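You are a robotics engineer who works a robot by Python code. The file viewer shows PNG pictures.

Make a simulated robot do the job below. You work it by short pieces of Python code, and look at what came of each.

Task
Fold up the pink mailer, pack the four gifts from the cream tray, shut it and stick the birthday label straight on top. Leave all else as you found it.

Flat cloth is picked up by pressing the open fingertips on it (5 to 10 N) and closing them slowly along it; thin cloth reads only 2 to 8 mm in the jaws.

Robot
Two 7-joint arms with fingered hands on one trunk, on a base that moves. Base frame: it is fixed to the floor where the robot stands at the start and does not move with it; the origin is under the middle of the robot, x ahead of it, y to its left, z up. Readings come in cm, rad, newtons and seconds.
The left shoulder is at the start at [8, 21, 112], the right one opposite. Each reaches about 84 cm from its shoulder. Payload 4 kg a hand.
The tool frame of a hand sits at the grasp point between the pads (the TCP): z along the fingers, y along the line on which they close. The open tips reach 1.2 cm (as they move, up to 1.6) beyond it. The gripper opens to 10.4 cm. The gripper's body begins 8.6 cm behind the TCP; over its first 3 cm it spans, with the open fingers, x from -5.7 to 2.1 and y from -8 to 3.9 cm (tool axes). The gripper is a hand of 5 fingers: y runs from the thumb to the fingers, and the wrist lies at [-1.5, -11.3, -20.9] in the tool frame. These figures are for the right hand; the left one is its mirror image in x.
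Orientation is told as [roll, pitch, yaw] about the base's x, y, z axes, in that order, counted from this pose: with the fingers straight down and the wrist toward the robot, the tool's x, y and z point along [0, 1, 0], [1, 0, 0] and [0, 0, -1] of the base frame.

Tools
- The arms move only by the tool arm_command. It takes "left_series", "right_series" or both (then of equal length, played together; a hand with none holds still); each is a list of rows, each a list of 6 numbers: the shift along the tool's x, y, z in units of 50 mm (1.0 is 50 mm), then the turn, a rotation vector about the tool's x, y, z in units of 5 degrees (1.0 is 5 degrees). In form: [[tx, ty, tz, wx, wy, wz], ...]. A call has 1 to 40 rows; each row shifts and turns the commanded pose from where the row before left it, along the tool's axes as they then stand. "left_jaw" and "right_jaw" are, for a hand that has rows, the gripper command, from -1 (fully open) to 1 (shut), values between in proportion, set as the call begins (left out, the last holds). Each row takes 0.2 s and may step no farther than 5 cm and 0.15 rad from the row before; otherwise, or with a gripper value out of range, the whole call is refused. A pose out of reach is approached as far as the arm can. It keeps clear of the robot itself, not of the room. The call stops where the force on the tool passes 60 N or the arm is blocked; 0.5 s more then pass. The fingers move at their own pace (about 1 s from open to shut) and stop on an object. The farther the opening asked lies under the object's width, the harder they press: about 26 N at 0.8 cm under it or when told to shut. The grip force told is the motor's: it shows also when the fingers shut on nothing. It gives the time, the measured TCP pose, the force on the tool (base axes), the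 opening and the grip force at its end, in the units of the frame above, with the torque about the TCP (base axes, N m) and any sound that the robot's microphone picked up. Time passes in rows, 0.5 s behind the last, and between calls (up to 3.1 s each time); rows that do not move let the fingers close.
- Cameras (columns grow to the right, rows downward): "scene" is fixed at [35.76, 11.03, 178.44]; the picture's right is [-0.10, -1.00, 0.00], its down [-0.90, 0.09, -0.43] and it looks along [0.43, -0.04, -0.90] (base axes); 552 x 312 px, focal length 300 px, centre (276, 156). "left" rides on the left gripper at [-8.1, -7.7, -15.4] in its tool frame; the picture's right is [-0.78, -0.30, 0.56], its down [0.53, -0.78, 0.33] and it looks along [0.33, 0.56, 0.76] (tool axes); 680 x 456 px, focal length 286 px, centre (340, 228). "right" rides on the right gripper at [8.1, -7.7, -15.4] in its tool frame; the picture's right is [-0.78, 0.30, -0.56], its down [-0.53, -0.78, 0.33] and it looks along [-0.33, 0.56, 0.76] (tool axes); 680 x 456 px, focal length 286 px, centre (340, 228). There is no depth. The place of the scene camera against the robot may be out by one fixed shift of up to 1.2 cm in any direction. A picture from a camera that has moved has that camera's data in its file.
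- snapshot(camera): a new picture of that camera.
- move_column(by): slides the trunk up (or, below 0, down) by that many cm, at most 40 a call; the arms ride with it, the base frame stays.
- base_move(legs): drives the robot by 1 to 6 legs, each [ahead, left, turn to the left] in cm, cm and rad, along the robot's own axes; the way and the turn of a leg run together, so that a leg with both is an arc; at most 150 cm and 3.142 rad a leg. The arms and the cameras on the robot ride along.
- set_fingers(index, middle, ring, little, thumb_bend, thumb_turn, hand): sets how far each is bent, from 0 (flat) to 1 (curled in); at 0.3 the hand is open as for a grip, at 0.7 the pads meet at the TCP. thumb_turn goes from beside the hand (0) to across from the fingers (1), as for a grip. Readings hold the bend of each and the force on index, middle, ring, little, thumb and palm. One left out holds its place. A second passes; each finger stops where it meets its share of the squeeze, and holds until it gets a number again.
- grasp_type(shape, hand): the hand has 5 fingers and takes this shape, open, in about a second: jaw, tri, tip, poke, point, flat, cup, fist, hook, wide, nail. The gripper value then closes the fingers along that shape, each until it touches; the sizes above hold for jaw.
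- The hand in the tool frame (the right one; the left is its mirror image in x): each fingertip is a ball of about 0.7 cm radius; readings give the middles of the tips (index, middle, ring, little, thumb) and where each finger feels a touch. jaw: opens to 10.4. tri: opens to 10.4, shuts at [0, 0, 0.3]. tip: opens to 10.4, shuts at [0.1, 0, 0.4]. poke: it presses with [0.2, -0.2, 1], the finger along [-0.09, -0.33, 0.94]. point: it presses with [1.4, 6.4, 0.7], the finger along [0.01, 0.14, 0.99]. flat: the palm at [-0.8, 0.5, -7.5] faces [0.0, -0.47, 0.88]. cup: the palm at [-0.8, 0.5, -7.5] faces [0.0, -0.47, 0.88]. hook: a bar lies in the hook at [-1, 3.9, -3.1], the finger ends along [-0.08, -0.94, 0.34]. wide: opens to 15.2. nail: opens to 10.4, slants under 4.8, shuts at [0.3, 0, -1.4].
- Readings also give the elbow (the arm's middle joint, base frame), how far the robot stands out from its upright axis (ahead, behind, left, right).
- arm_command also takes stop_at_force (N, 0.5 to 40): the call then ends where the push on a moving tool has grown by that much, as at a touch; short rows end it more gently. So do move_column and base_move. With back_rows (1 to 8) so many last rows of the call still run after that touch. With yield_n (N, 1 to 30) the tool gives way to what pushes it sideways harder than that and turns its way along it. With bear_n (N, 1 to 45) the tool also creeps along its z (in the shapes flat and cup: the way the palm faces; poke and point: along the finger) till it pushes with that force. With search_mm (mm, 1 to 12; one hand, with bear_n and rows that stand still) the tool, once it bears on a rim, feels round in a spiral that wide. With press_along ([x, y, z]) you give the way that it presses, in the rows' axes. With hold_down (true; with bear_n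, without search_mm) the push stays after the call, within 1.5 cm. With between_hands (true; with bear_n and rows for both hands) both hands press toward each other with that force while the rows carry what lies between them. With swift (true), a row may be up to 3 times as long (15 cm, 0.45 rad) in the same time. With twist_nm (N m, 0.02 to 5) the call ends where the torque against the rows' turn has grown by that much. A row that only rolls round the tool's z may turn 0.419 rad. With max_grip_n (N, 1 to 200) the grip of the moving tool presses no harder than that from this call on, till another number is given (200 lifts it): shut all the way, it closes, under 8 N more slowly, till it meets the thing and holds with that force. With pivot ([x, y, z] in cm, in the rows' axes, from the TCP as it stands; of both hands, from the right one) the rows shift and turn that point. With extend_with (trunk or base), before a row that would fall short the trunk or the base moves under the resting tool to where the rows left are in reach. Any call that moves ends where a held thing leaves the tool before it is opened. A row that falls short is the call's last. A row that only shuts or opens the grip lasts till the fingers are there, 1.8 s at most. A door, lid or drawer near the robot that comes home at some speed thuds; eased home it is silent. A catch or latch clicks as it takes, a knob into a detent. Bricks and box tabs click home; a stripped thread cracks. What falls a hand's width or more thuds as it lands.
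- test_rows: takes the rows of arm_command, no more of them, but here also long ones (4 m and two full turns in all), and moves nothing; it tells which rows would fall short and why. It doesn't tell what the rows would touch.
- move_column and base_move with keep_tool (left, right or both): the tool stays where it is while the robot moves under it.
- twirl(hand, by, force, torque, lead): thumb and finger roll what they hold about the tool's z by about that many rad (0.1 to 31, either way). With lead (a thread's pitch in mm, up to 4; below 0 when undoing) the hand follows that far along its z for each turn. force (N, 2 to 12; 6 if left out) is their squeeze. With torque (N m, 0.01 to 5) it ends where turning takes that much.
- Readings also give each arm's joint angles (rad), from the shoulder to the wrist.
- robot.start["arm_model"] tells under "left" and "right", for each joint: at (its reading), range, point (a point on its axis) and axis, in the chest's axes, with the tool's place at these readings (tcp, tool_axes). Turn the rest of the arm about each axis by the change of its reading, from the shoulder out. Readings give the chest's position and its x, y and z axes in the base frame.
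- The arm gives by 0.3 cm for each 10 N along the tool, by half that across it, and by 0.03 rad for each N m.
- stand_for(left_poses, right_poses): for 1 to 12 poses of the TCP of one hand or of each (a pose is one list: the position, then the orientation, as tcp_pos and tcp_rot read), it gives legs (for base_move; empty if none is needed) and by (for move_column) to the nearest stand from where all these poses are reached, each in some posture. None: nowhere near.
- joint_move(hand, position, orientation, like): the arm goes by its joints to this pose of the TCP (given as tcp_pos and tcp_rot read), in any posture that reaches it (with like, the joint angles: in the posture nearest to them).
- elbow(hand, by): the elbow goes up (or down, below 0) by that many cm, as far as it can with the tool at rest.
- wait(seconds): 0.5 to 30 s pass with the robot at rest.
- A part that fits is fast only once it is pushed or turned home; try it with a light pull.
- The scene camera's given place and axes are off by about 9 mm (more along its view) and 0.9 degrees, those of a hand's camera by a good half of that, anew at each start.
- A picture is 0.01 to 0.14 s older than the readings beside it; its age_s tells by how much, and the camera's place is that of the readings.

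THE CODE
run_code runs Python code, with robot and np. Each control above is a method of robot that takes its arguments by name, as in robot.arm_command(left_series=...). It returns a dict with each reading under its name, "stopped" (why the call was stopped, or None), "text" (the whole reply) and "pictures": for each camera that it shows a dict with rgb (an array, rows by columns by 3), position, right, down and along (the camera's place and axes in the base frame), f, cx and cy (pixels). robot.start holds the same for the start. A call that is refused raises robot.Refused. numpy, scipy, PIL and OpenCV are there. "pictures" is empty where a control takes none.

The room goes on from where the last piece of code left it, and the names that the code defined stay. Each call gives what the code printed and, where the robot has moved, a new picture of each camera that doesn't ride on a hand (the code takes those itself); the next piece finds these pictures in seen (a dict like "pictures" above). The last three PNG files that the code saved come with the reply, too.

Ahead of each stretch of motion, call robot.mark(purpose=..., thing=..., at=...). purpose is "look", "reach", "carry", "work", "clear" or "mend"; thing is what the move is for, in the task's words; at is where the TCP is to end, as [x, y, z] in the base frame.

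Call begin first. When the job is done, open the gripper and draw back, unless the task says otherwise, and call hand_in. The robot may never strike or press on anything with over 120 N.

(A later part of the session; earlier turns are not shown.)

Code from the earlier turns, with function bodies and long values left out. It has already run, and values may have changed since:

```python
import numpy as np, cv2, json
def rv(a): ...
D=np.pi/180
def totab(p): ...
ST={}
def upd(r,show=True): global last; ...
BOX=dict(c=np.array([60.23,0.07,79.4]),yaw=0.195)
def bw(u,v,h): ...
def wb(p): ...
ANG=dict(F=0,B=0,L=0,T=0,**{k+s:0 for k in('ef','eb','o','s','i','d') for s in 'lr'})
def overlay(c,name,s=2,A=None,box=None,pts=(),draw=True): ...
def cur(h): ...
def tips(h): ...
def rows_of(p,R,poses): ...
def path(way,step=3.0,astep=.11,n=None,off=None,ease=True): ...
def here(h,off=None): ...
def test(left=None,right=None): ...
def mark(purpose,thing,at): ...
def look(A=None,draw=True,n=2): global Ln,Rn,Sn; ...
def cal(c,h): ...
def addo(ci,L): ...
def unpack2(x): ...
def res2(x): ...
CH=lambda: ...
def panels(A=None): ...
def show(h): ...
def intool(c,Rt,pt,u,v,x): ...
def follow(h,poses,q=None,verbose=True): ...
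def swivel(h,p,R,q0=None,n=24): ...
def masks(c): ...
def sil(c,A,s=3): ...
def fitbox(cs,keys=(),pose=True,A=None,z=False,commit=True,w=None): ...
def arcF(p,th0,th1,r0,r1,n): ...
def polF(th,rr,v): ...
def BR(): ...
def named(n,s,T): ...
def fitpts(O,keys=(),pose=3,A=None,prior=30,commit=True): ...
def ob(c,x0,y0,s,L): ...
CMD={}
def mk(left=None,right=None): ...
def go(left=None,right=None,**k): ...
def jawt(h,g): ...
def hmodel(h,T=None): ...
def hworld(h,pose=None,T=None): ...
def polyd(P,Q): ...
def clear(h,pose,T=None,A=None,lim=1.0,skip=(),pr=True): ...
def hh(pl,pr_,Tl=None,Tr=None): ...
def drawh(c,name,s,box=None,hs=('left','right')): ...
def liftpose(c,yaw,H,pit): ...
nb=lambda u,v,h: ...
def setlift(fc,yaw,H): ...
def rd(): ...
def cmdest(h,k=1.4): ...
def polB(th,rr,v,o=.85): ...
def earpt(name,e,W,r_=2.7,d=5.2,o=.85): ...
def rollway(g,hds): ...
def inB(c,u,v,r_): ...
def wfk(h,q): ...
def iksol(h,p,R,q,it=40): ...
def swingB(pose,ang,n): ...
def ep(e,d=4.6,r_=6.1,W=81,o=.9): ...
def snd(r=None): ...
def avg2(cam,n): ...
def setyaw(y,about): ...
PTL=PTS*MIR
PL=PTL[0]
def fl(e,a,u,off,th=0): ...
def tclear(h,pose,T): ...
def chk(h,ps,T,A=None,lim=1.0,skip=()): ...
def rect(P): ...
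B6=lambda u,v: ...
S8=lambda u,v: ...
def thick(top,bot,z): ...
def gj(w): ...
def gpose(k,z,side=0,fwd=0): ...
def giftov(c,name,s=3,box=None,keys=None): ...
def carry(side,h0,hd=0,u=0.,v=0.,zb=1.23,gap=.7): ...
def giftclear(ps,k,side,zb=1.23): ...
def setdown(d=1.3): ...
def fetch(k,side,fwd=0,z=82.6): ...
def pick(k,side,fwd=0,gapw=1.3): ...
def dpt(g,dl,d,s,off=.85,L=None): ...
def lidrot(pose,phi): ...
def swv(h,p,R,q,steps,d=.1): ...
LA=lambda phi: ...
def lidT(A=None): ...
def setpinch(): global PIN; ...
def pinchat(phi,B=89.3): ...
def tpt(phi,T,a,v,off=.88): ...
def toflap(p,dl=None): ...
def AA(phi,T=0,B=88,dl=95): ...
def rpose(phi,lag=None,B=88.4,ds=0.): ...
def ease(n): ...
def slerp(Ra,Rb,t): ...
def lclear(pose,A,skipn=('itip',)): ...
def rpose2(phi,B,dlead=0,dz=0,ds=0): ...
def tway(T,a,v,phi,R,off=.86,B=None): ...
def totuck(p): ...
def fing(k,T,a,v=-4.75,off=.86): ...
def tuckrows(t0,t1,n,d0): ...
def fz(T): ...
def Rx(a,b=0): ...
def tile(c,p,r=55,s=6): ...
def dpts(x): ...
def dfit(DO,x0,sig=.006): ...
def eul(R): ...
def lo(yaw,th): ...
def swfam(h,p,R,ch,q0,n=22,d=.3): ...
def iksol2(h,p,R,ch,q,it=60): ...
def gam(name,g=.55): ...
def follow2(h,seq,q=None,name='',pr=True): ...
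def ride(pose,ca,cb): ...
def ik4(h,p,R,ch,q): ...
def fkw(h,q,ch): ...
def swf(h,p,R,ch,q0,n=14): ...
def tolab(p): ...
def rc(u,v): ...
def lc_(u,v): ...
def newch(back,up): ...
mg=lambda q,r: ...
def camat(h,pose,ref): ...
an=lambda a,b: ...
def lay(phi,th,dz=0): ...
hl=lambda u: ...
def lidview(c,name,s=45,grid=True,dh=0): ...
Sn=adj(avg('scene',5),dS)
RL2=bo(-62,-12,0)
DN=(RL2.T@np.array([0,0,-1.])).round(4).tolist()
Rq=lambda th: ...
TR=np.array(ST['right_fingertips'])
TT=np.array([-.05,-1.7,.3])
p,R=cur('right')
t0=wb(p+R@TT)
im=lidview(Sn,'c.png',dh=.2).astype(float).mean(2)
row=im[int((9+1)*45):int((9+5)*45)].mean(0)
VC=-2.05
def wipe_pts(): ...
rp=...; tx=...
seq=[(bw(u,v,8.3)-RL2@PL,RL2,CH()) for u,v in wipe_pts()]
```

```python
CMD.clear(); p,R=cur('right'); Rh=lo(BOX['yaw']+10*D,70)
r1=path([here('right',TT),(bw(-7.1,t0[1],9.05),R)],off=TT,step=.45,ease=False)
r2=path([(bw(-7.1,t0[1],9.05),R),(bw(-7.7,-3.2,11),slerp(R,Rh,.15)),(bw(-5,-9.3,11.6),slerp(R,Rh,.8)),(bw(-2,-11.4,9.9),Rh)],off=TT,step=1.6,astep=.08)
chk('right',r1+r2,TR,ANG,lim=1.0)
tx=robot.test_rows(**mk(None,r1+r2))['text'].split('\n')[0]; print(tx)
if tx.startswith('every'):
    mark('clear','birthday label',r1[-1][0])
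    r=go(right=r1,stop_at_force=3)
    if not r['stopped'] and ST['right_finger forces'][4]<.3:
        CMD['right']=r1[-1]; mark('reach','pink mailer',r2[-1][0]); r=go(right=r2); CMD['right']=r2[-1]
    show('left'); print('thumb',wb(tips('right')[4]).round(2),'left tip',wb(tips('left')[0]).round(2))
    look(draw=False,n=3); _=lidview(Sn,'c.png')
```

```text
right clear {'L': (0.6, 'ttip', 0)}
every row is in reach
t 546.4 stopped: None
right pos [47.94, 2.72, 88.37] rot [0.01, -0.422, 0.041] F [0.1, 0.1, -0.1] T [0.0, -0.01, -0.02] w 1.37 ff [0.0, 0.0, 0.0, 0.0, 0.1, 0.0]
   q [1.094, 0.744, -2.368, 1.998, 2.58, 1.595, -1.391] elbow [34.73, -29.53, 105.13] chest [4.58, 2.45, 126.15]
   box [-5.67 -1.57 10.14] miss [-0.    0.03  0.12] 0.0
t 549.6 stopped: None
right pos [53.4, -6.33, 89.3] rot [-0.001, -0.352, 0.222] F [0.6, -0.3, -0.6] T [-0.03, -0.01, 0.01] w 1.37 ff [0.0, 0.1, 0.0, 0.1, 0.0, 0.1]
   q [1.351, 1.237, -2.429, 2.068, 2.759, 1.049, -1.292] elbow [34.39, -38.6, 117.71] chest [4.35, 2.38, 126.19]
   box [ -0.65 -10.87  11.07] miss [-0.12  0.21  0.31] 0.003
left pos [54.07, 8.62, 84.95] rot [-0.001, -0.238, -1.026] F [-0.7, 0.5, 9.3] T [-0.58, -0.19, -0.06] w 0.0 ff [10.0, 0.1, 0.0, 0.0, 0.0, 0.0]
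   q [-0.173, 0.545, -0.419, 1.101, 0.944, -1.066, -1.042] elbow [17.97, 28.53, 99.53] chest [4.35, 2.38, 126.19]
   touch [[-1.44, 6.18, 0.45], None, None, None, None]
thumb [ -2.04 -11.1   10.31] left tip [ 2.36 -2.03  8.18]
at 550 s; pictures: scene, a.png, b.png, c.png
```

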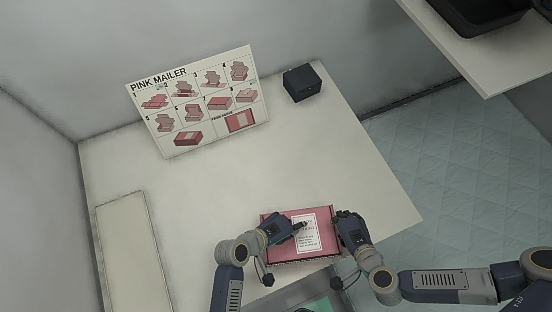

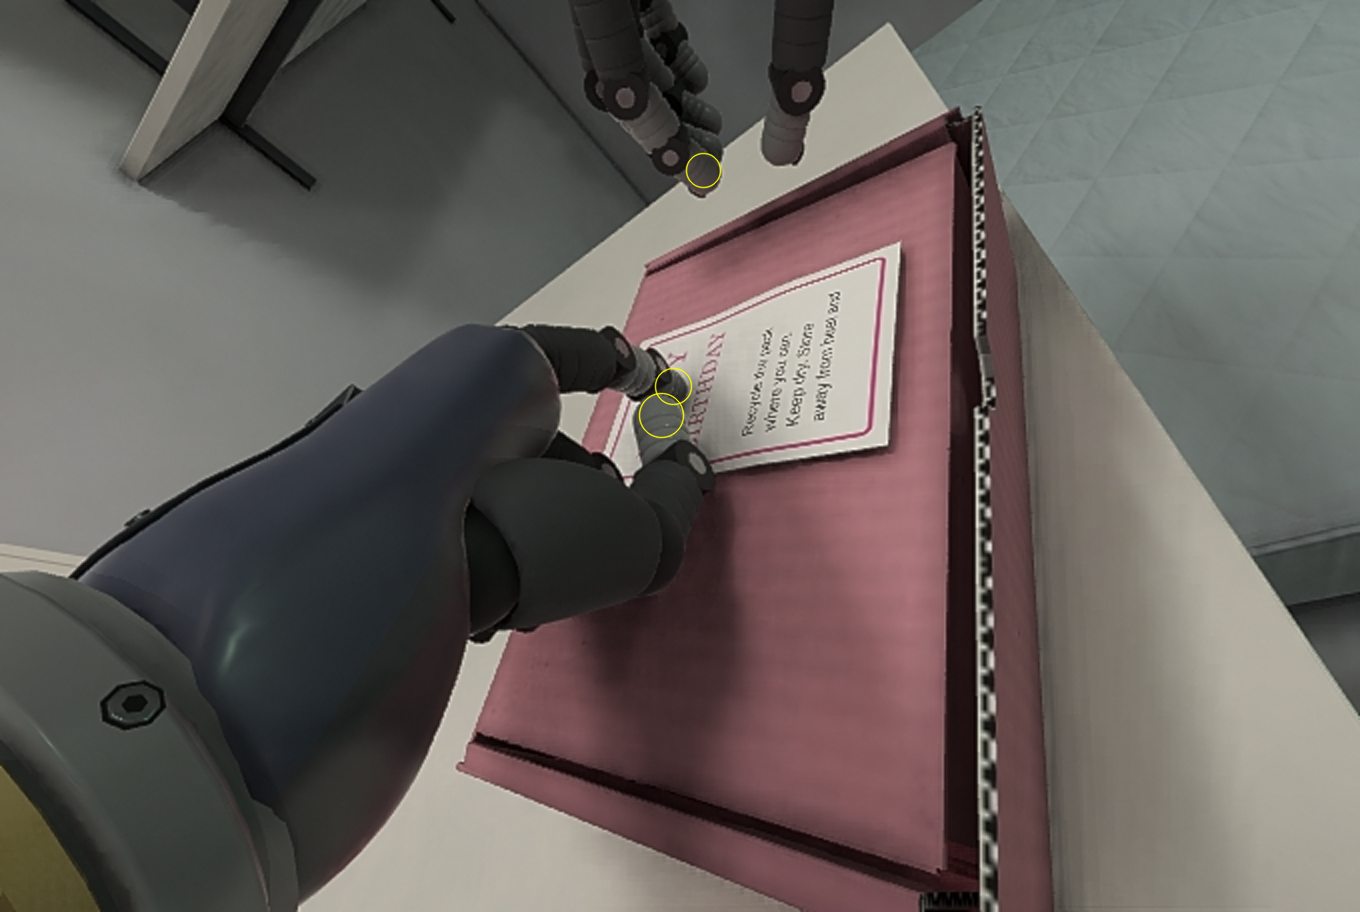

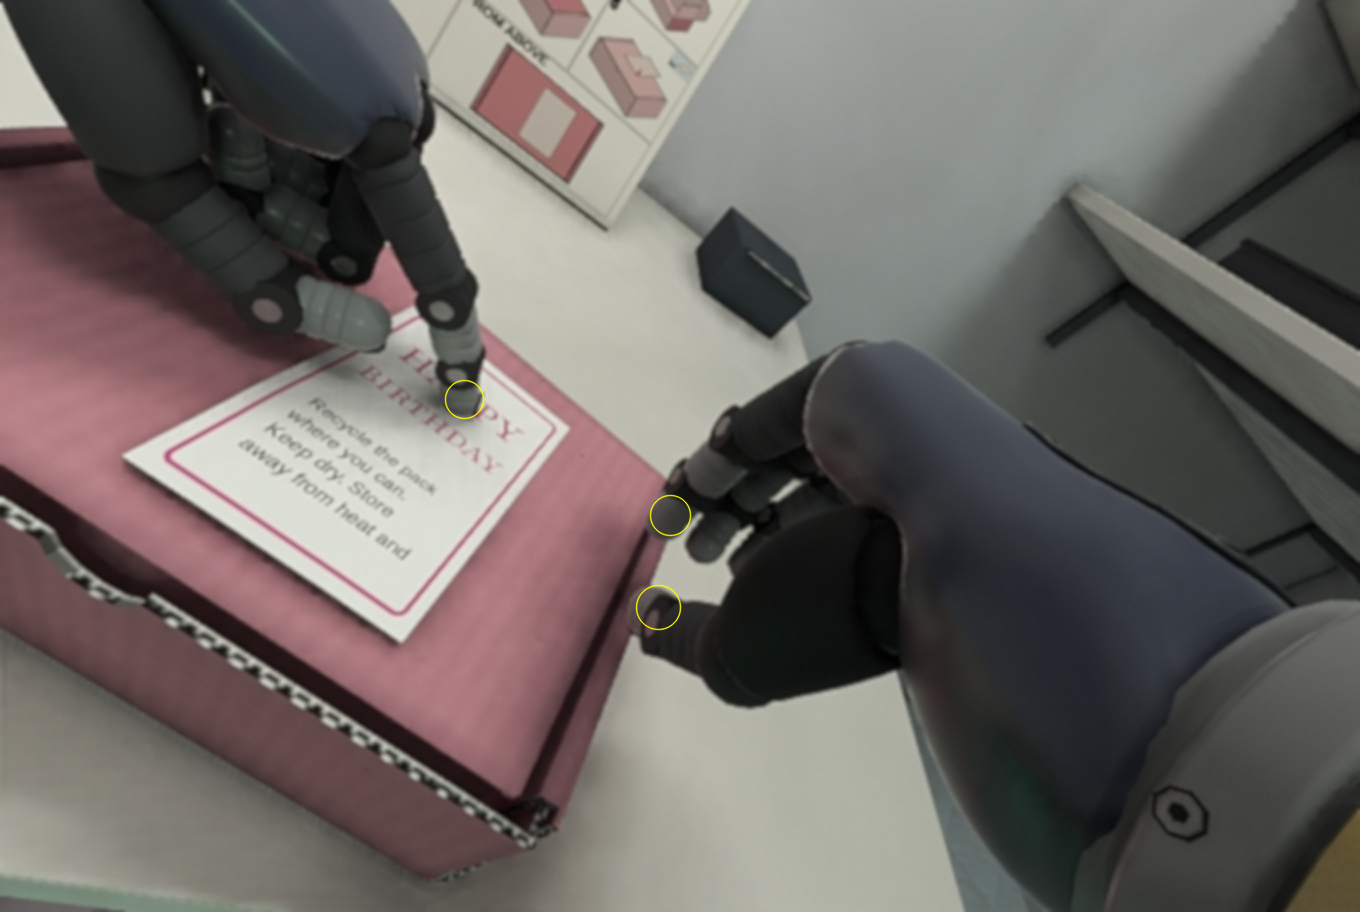

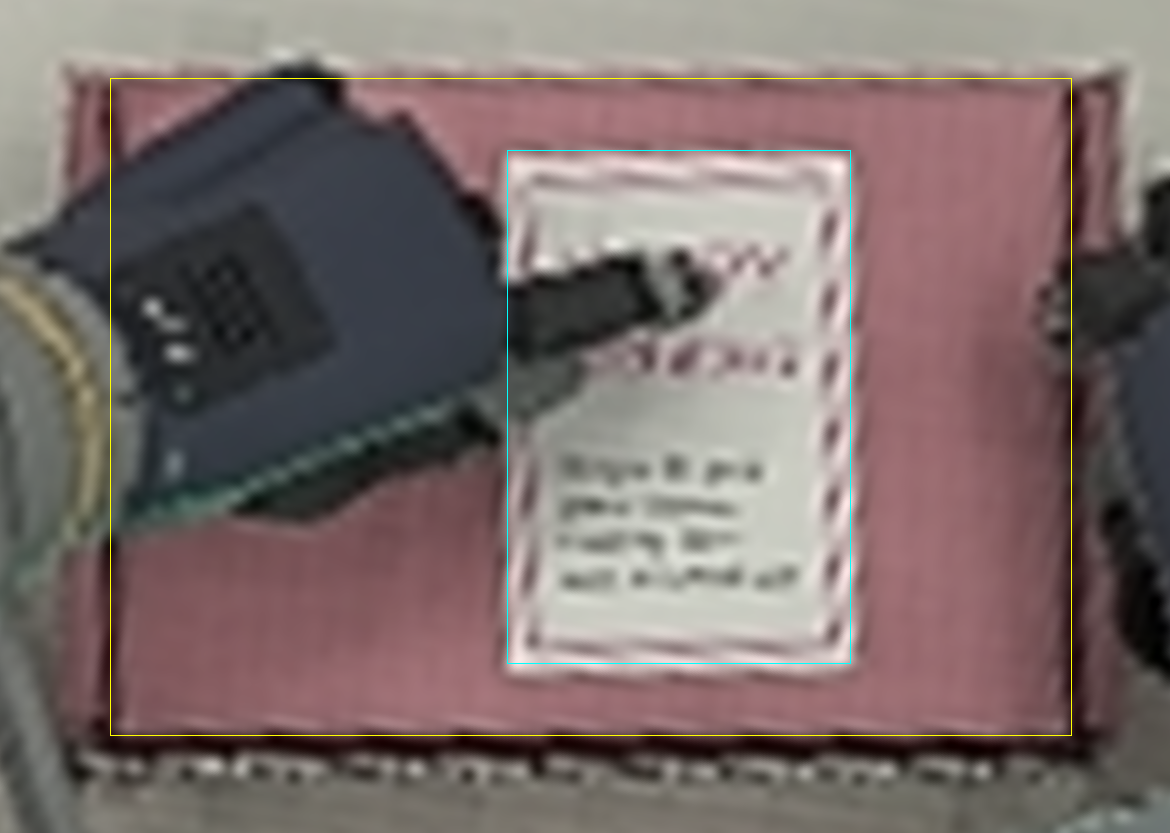

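```python
hs=[9.4,9.0,8.7,8.5,8.3,8.15,8.0,7.85,7.7]
rp=[(bw(-2,-11.55-(.08 if i else 0),h)-Rh@TT,Rh) for i,h in enumerate(hs)]
tx=robot.test_rows(**mk(None,rp))['text'].split('\n')[0]; print(tx)
if tx.startswith('every'):
    mark('work','pink mailer',rp[4][0])
    r=go(right=rp,stop_at_force=3); th=wb(tips('right')[4]); print('thumb',th.round(2))
    if r['stopped'] and th[2]>8.3:
        DR=(Rh.T@np.array([0,0,-1.])).round(4).tolist()
        r=upd(robot.arm_command(right_series=[[0.]*6]*4,bear_n=15,press_along=DR,hold_down=True)); show('right'); show('left')
        print('thumb',wb(tips('right')[4]).round(2),'left tip',wb(tips('left')[0]).round(2),r.get('left_still pressing with'),r.get('right_still pressing with'))
    look(draw=False,n=3); _=lidview(Sn,'c.png')
```

```text
every row is in reach
t 551.0 stopped: stopped in row 4 (right hand): the force on the tool changed by as much as was asked; the commanded pose now lies on the row's line, as far along as the tool got
right pos [53.57, -6.72, 87.99] rot [-0.002, -0.35, 0.222] F [0.8, -0.9, 0.5] T [0.0, -0.02, 0.01] w 1.44 ff [0.0, 0.0, 0.1, 0.0, 0.0, 0.0]
   q [1.36, 1.222, -2.452, 2.033, 2.724, 1.026, -1.271] elbow [34.27, -38.7, 117.64] chest [4.35, 2.38, 126.19]
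   box [ -0.5  -11.27   9.76] miss [0.03 0.05 1.2 ] 0.002
thumb [ -1.89 -11.5    9.  ]
t 552.3 stopped: None
right pos [53.25, -6.77, 87.77] rot [0.0, -0.35, 0.222] F [-4.6, -2.6, 15.6] T [-0.02, 0.24, 0.0] w 1.46 ff [0.0, 0.0, 0.0, 0.1, 15.8, 0.0]
   q [1.358, 1.213, -2.457, 2.026, 2.719, 1.023, -1.267] elbow [34.41, -38.97, 117.1] chest [4.16, 2.35, 126.25]
   touch [None, None, None, None, [0.26, -1.56, 1.27]]
left pos [54.03, 8.64, 84.99] rot [0.002, -0.235, -1.025] F [0.4, -0.9, 8.8] T [-0.52, -0.2, -0.01] w 9.61 ff [9.0, 0.1, 0.0, 0.1, 0.0, 0.1]
   q [-0.175, 0.546, -0.421, 1.096, 0.942, -1.065, -1.042] elbow [17.59, 28.7, 99.98] chest [4.16, 2.35, 126.25]
   touch [[-1.36, 6.15, 0.38], None, None, None, None]
thumb [ -1.87 -11.5    8.9 ] left tip [ 2.43 -1.99  8.28] 10 15
at 552 s; pictures: scene, a.png, b.png, c.png
```

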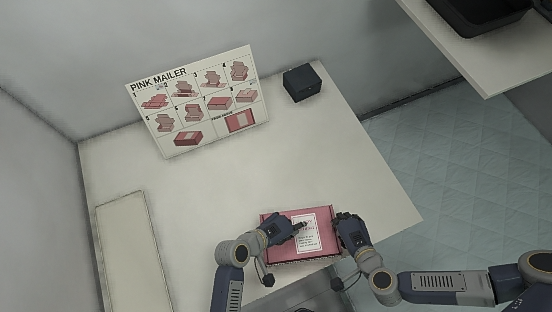

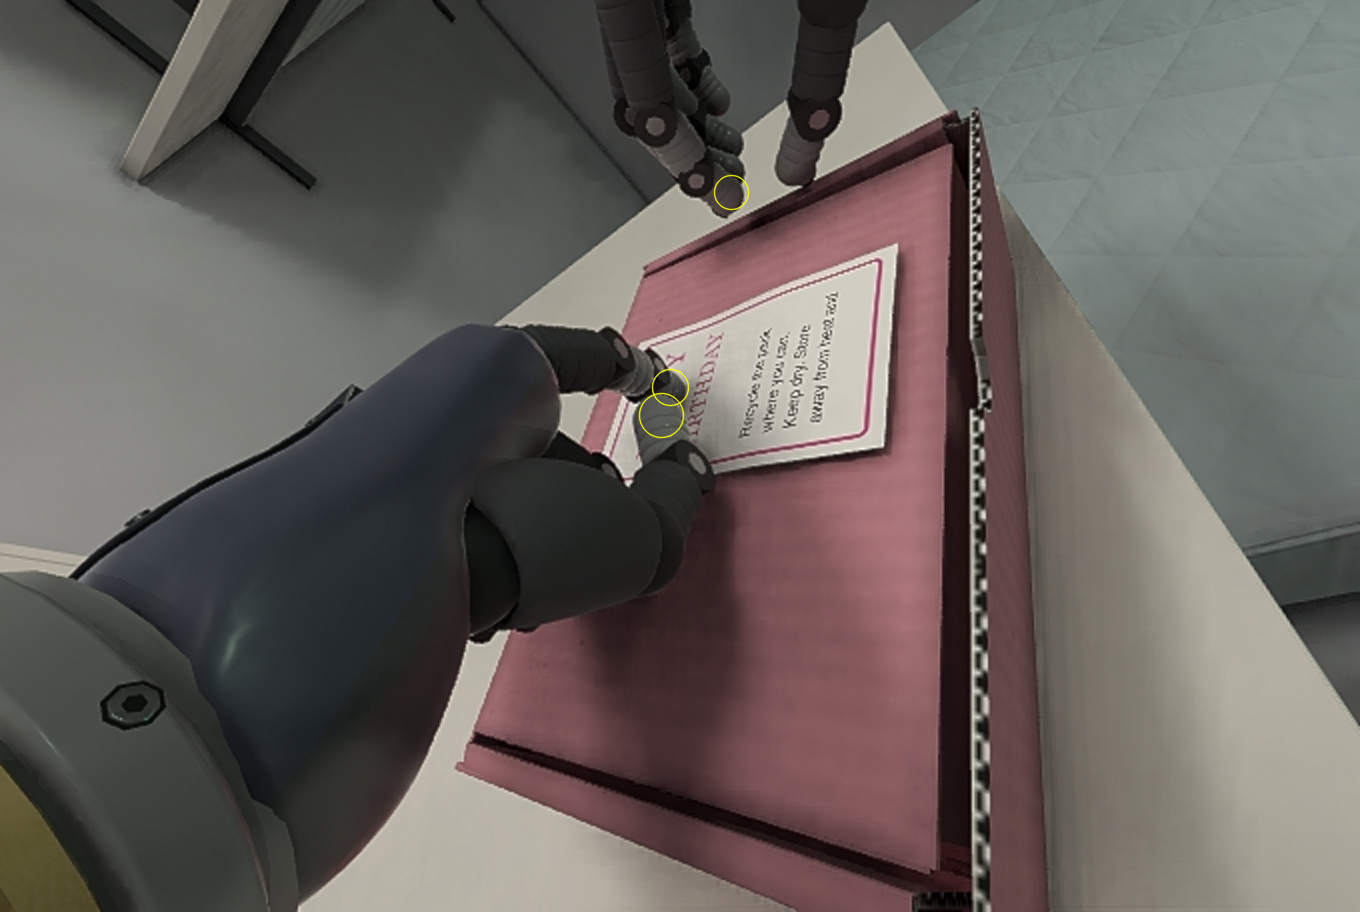

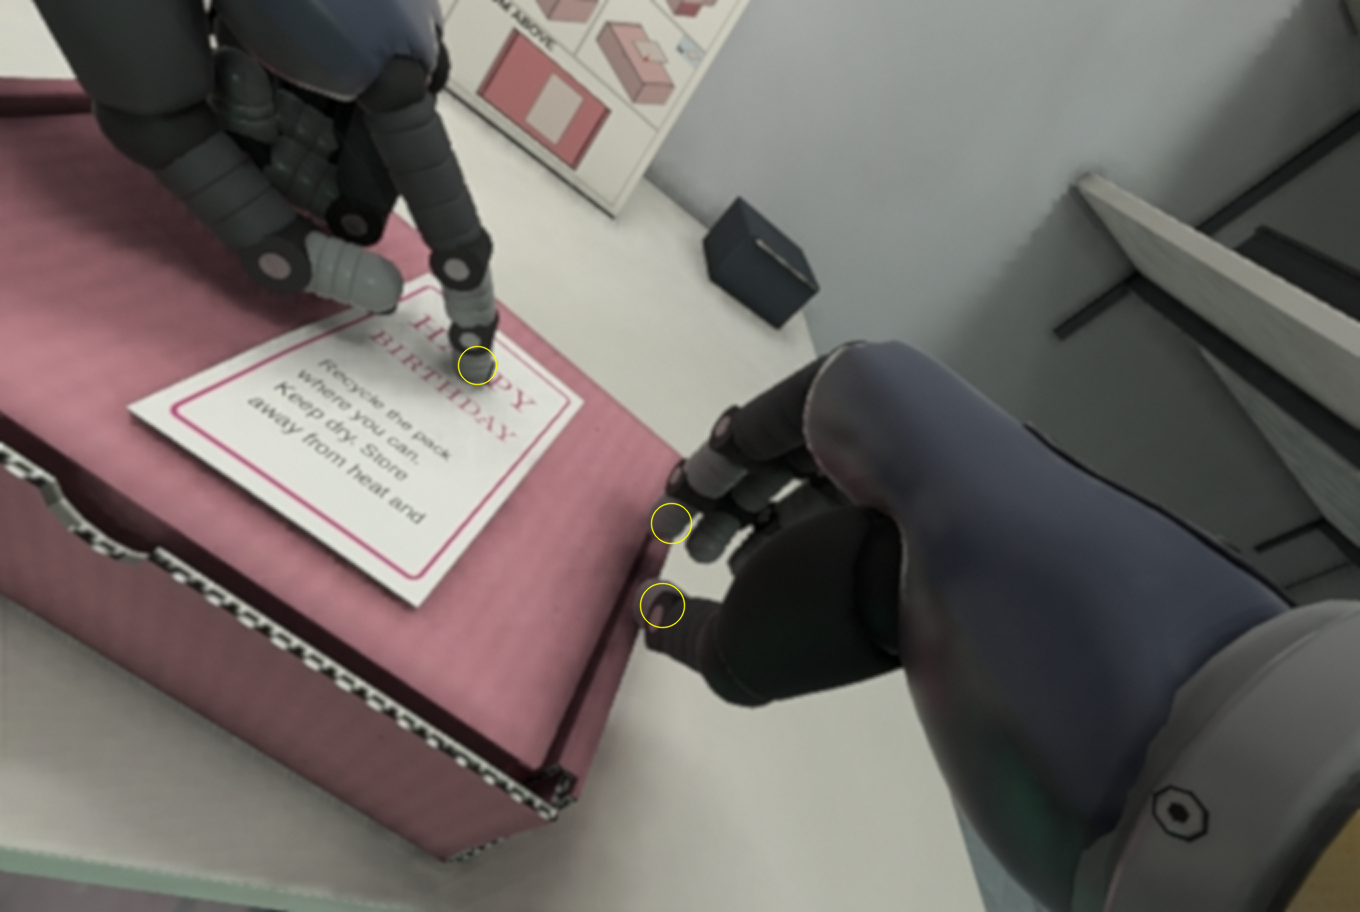

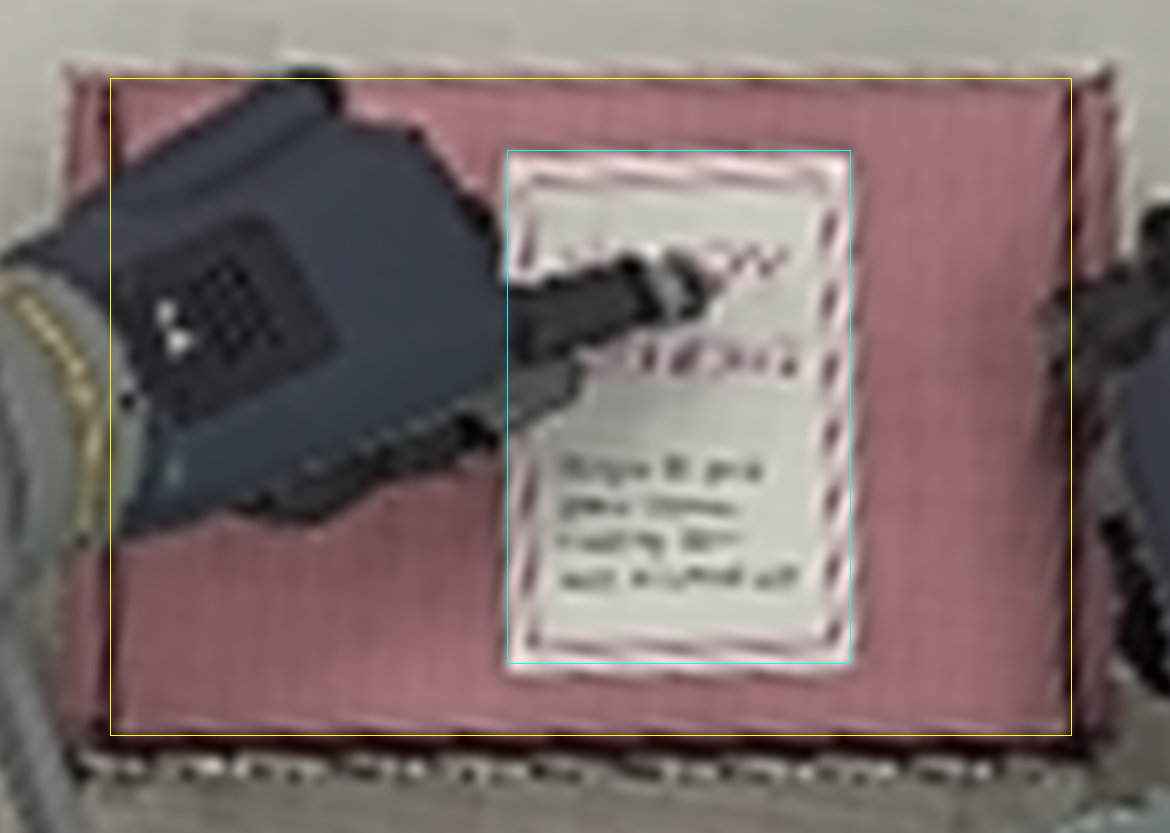

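```python
def wipe(pts,step=.8,F=7,hold=True,pre=0):
    "pts: box-frame (du,dv) legs"
    rows=[[0.]*6]*pre
    for du,dv in pts:
        n=int(np.ceil(np.hypot(du,dv)/step)); d=BR()@np.array([du,dv,.028*du])/n
        rows+=[[*(RL2.T@d/5).tolist(),0.,0.,0.]]*n
    print(len(rows),'rows'); k=dict(hold_down=True) if hold else {}
    r=upd(robot.arm_command(left_series=rows,bear_n=F,press_along=DN,**k)); CMD.clear(); show('left'); show('right')
    print('left tip',wb(tips('left')[0]).round(2),'thumb',wb(tips('right')[4]).round(2),r.get('heard'),r.get('right_still pressing with')); return r
mark('work','birthday label',bw(-4.9,VC,8.1)-RL2@PL)
r=wipe([(-2.0,0)],step=.5)
look(draw=False,n=3); _=lidview(Sn,'c.png')
```

```text
4 rows
t 553.5 stopped: None
left pos [52.26, 8.57, 84.88] rot [-0.001, -0.231, -1.021] F [2.6, 0.4, 7.8] T [-0.47, -0.11, 0.18] w 9.61 ff [7.7, 0.0, 0.0, 0.0, 0.0, 0.0]
   q [-0.152, 0.483, -0.428, 1.19, 0.906, -1.086, -1.009] elbow [16.1, 28.49, 98.8] chest [4.36, 2.44, 126.21]
   touch [[-1.35, 6.23, 0.41], None, None, None, None]
right pos [53.28, -6.63, 87.94] rot [-0.002, -0.349, 0.221] F [-1.4, -1.9, 15.8] T [0.02, 0.18, 0.03] w 1.59 ff [0.0, 0.0, 0.1, 0.1, 15.6, 0.1]
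   q [1.36, 1.216, -2.456, 2.028, 2.719, 1.025, -1.267] elbow [34.0, -38.73, 117.31] chest [4.36, 2.44, 126.21]
   touch [None, None, None, None, [0.24, -1.69, 1.18]]
left tip [ 0.68 -1.97  8.15] thumb [ -2.03 -11.42   8.91] None 15
at 554 s; pictures: scene, a.png, b.png, c.png
```

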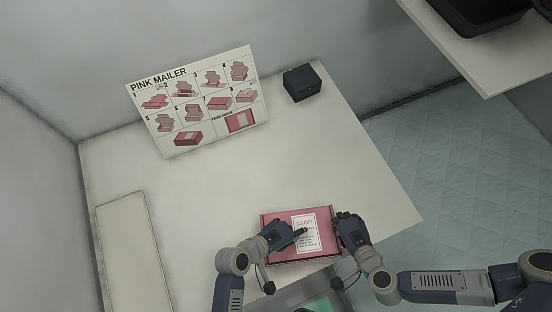

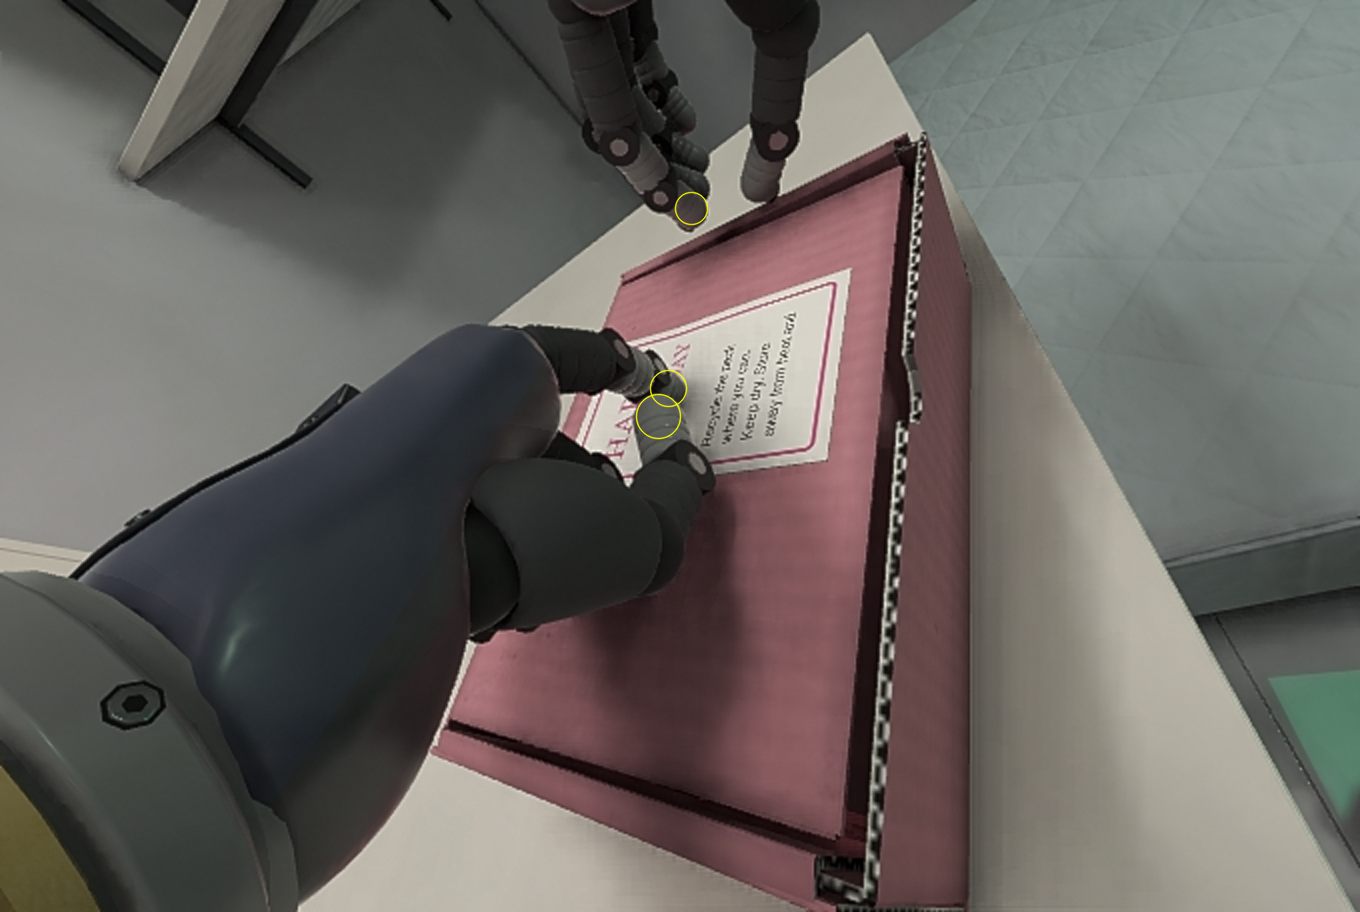

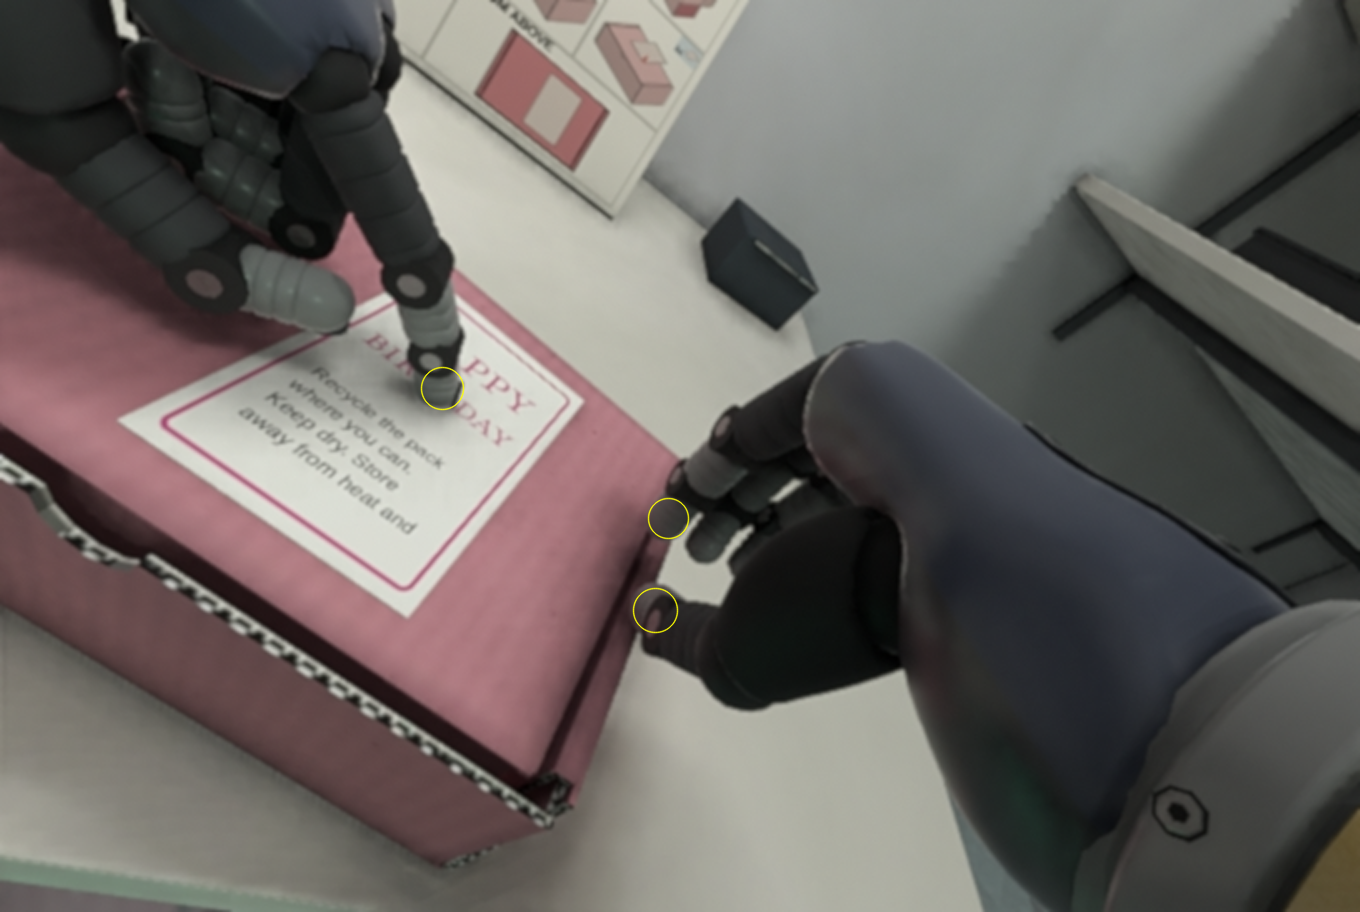

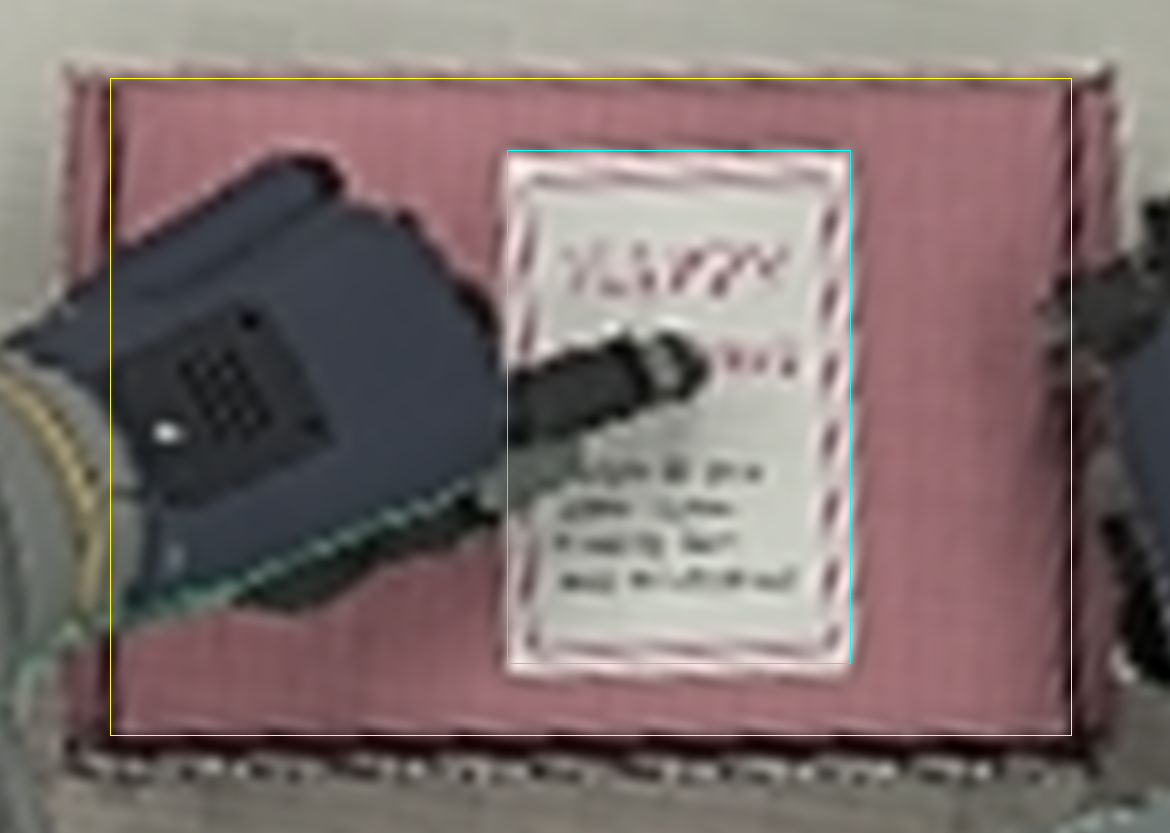

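```python
legs=[(-5.65,0),(0,-3.1),(9.95,0),(0,6.1),(-9.95,0)]
mark('work','birthday label',bw(-5.05,.9,8.1)-RL2@PL)
r=wipe(legs,step=.92,F=7.5,hold=False)
look(draw=False,n=3); _=lidview(Sn,'c.png')
```

```text
40 rows
t 562.0 stopped: None
left pos [46.16, 11.3, 84.75] rot [-0.002, -0.227, -1.022] F [1.5, 0.3, 6.4] T [-0.4, -0.09, 0.13] w 0.0 ff [6.4, 0.0, 0.0, 0.1, 0.1, 0.1]
   q [-0.028, 0.281, -0.417, 1.438, 0.848, -1.204, -1.049] elbow [9.68, 27.92, 96.99] chest [4.34, 2.42, 126.22]
   touch [[-1.41, 6.3, 0.51], None, None, None, None]
right pos [53.32, -6.61, 87.96] rot [-0.002, -0.349, 0.221] F [-1.0, -2.6, 15.6] T [-0.03, 0.24, 0.03] w 1.6 ff [0.0, 0.1, 0.1, 0.0, 15.5, 0.0]
   q [1.358, 1.215, -2.454, 2.026, 2.721, 1.025, -1.267] elbow [34.32, -38.64, 117.13] chest [4.34, 2.42, 126.22]
   touch [None, None, None, None, [0.44, -1.77, 1.18]]
left tip [-5.37  0.99  7.91] thumb [ -1.99 -11.4    8.93] None 15
at 562 s; pictures: scene, a.png, b.png, c.png
```

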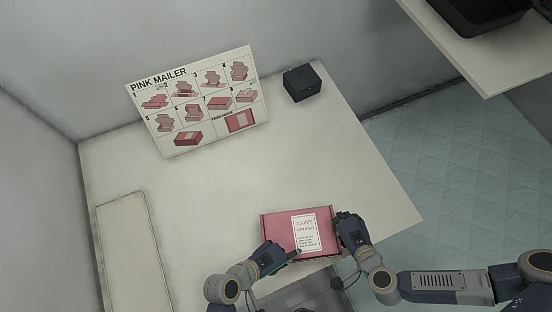

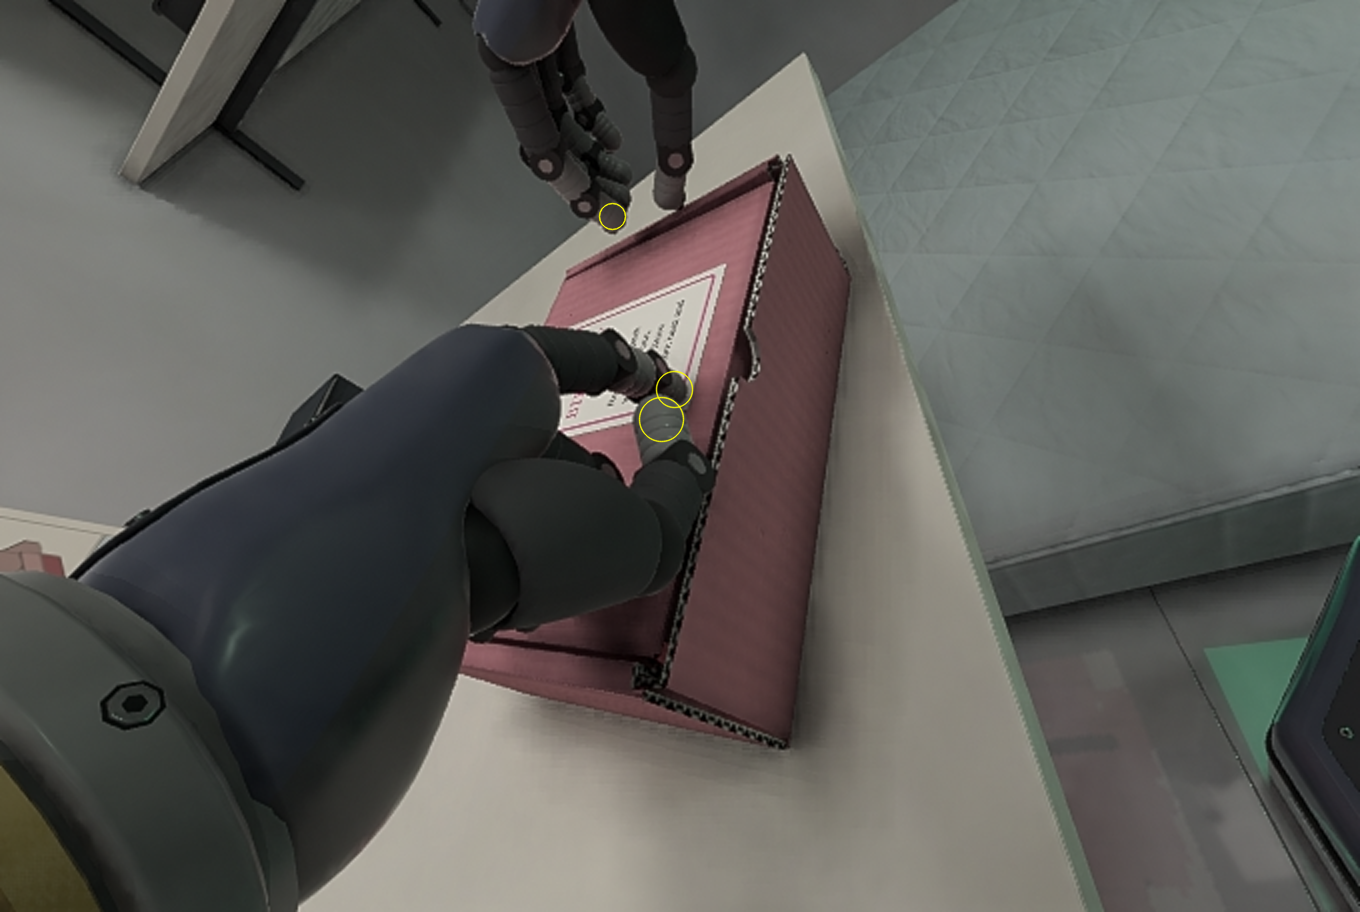

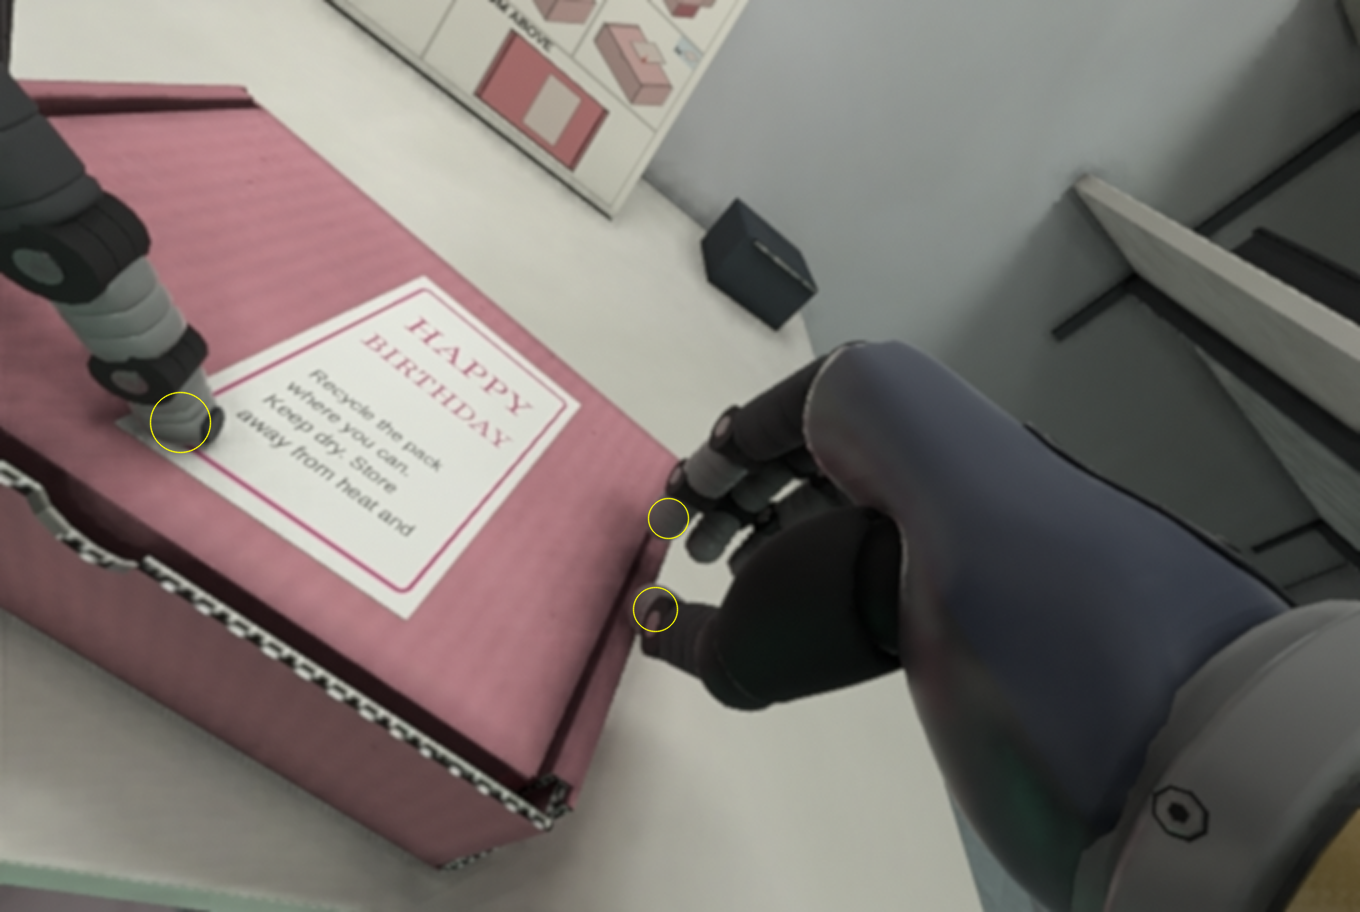

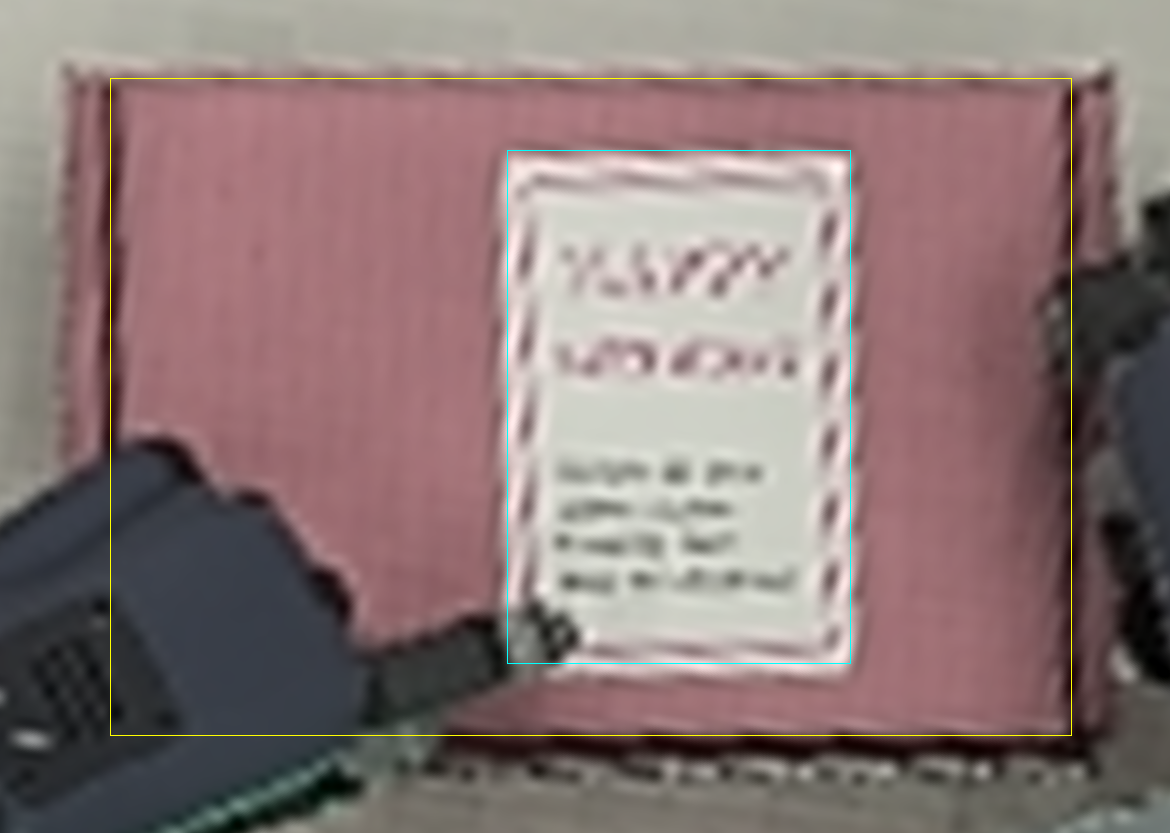

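```python
CMD.clear()
pl,Rl=cur('left'); pr_,Rr=cur('right'); Z=np.array([0,0,1.])
l1=[(pl+Z*z,Rl) for z in(.8,2.0,3.6)]; r1=[(pr_+Z*z,Rr) for z in(.6,1.8,3.6)]
def bd(u,v,h): return BR()@np.array([u,v,h],float)
l2=path([l1[-1],(pl+bd(-.5,4,9),Rl),(pl+bd(-1,12,14),Rl)],step=2.6)
r2=path([r1[-1],(pr_+bd(0,-3,9),Rr),(pr_+bd(0,-10,13),Rr)],n=len(l2))
tx=robot.test_rows(**mk(l1+l2,r1+r2))['text'].split('\n')[0]; print(tx)
chk('right',r2,jawt('right',-1),ANG,lim=2.0)
print('right end',totab(r2[-1][0]),'elbow now',totab(ST['right_elbow']))
if tx.startswith('every'):
    mark('clear','pink mailer',r2[-1][0])
    r=go(left=l1,right=r1); CMD['left']=l1[-1]; CMD['right']=r1[-1]
    if not r['stopped']:
        r=go(left=l2,right=r2,left_jaw=-1,right_jaw=-1); print(r.get('heard'),ST['left_shape'],ST['left_bend'],ST['right_bend'])
    look(draw=False,n=3); _=lidview(Sn,'c.png')
```

```text
right hand would fall short: row 6, 12 (row 6: joint 5 at its end (1 is at the shoulder); short by 1.2 cm and 0.0 rad; another posture of the arm reaches the last pose; with extend_with the robot looks for a place from which the rows are in reach)
right clear {}
right end [  5.34089655  19.16863402 100.96      ] elbow now [-19.90166012   4.06904797 117.13      ]
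at 562 s; pictures: scene
```

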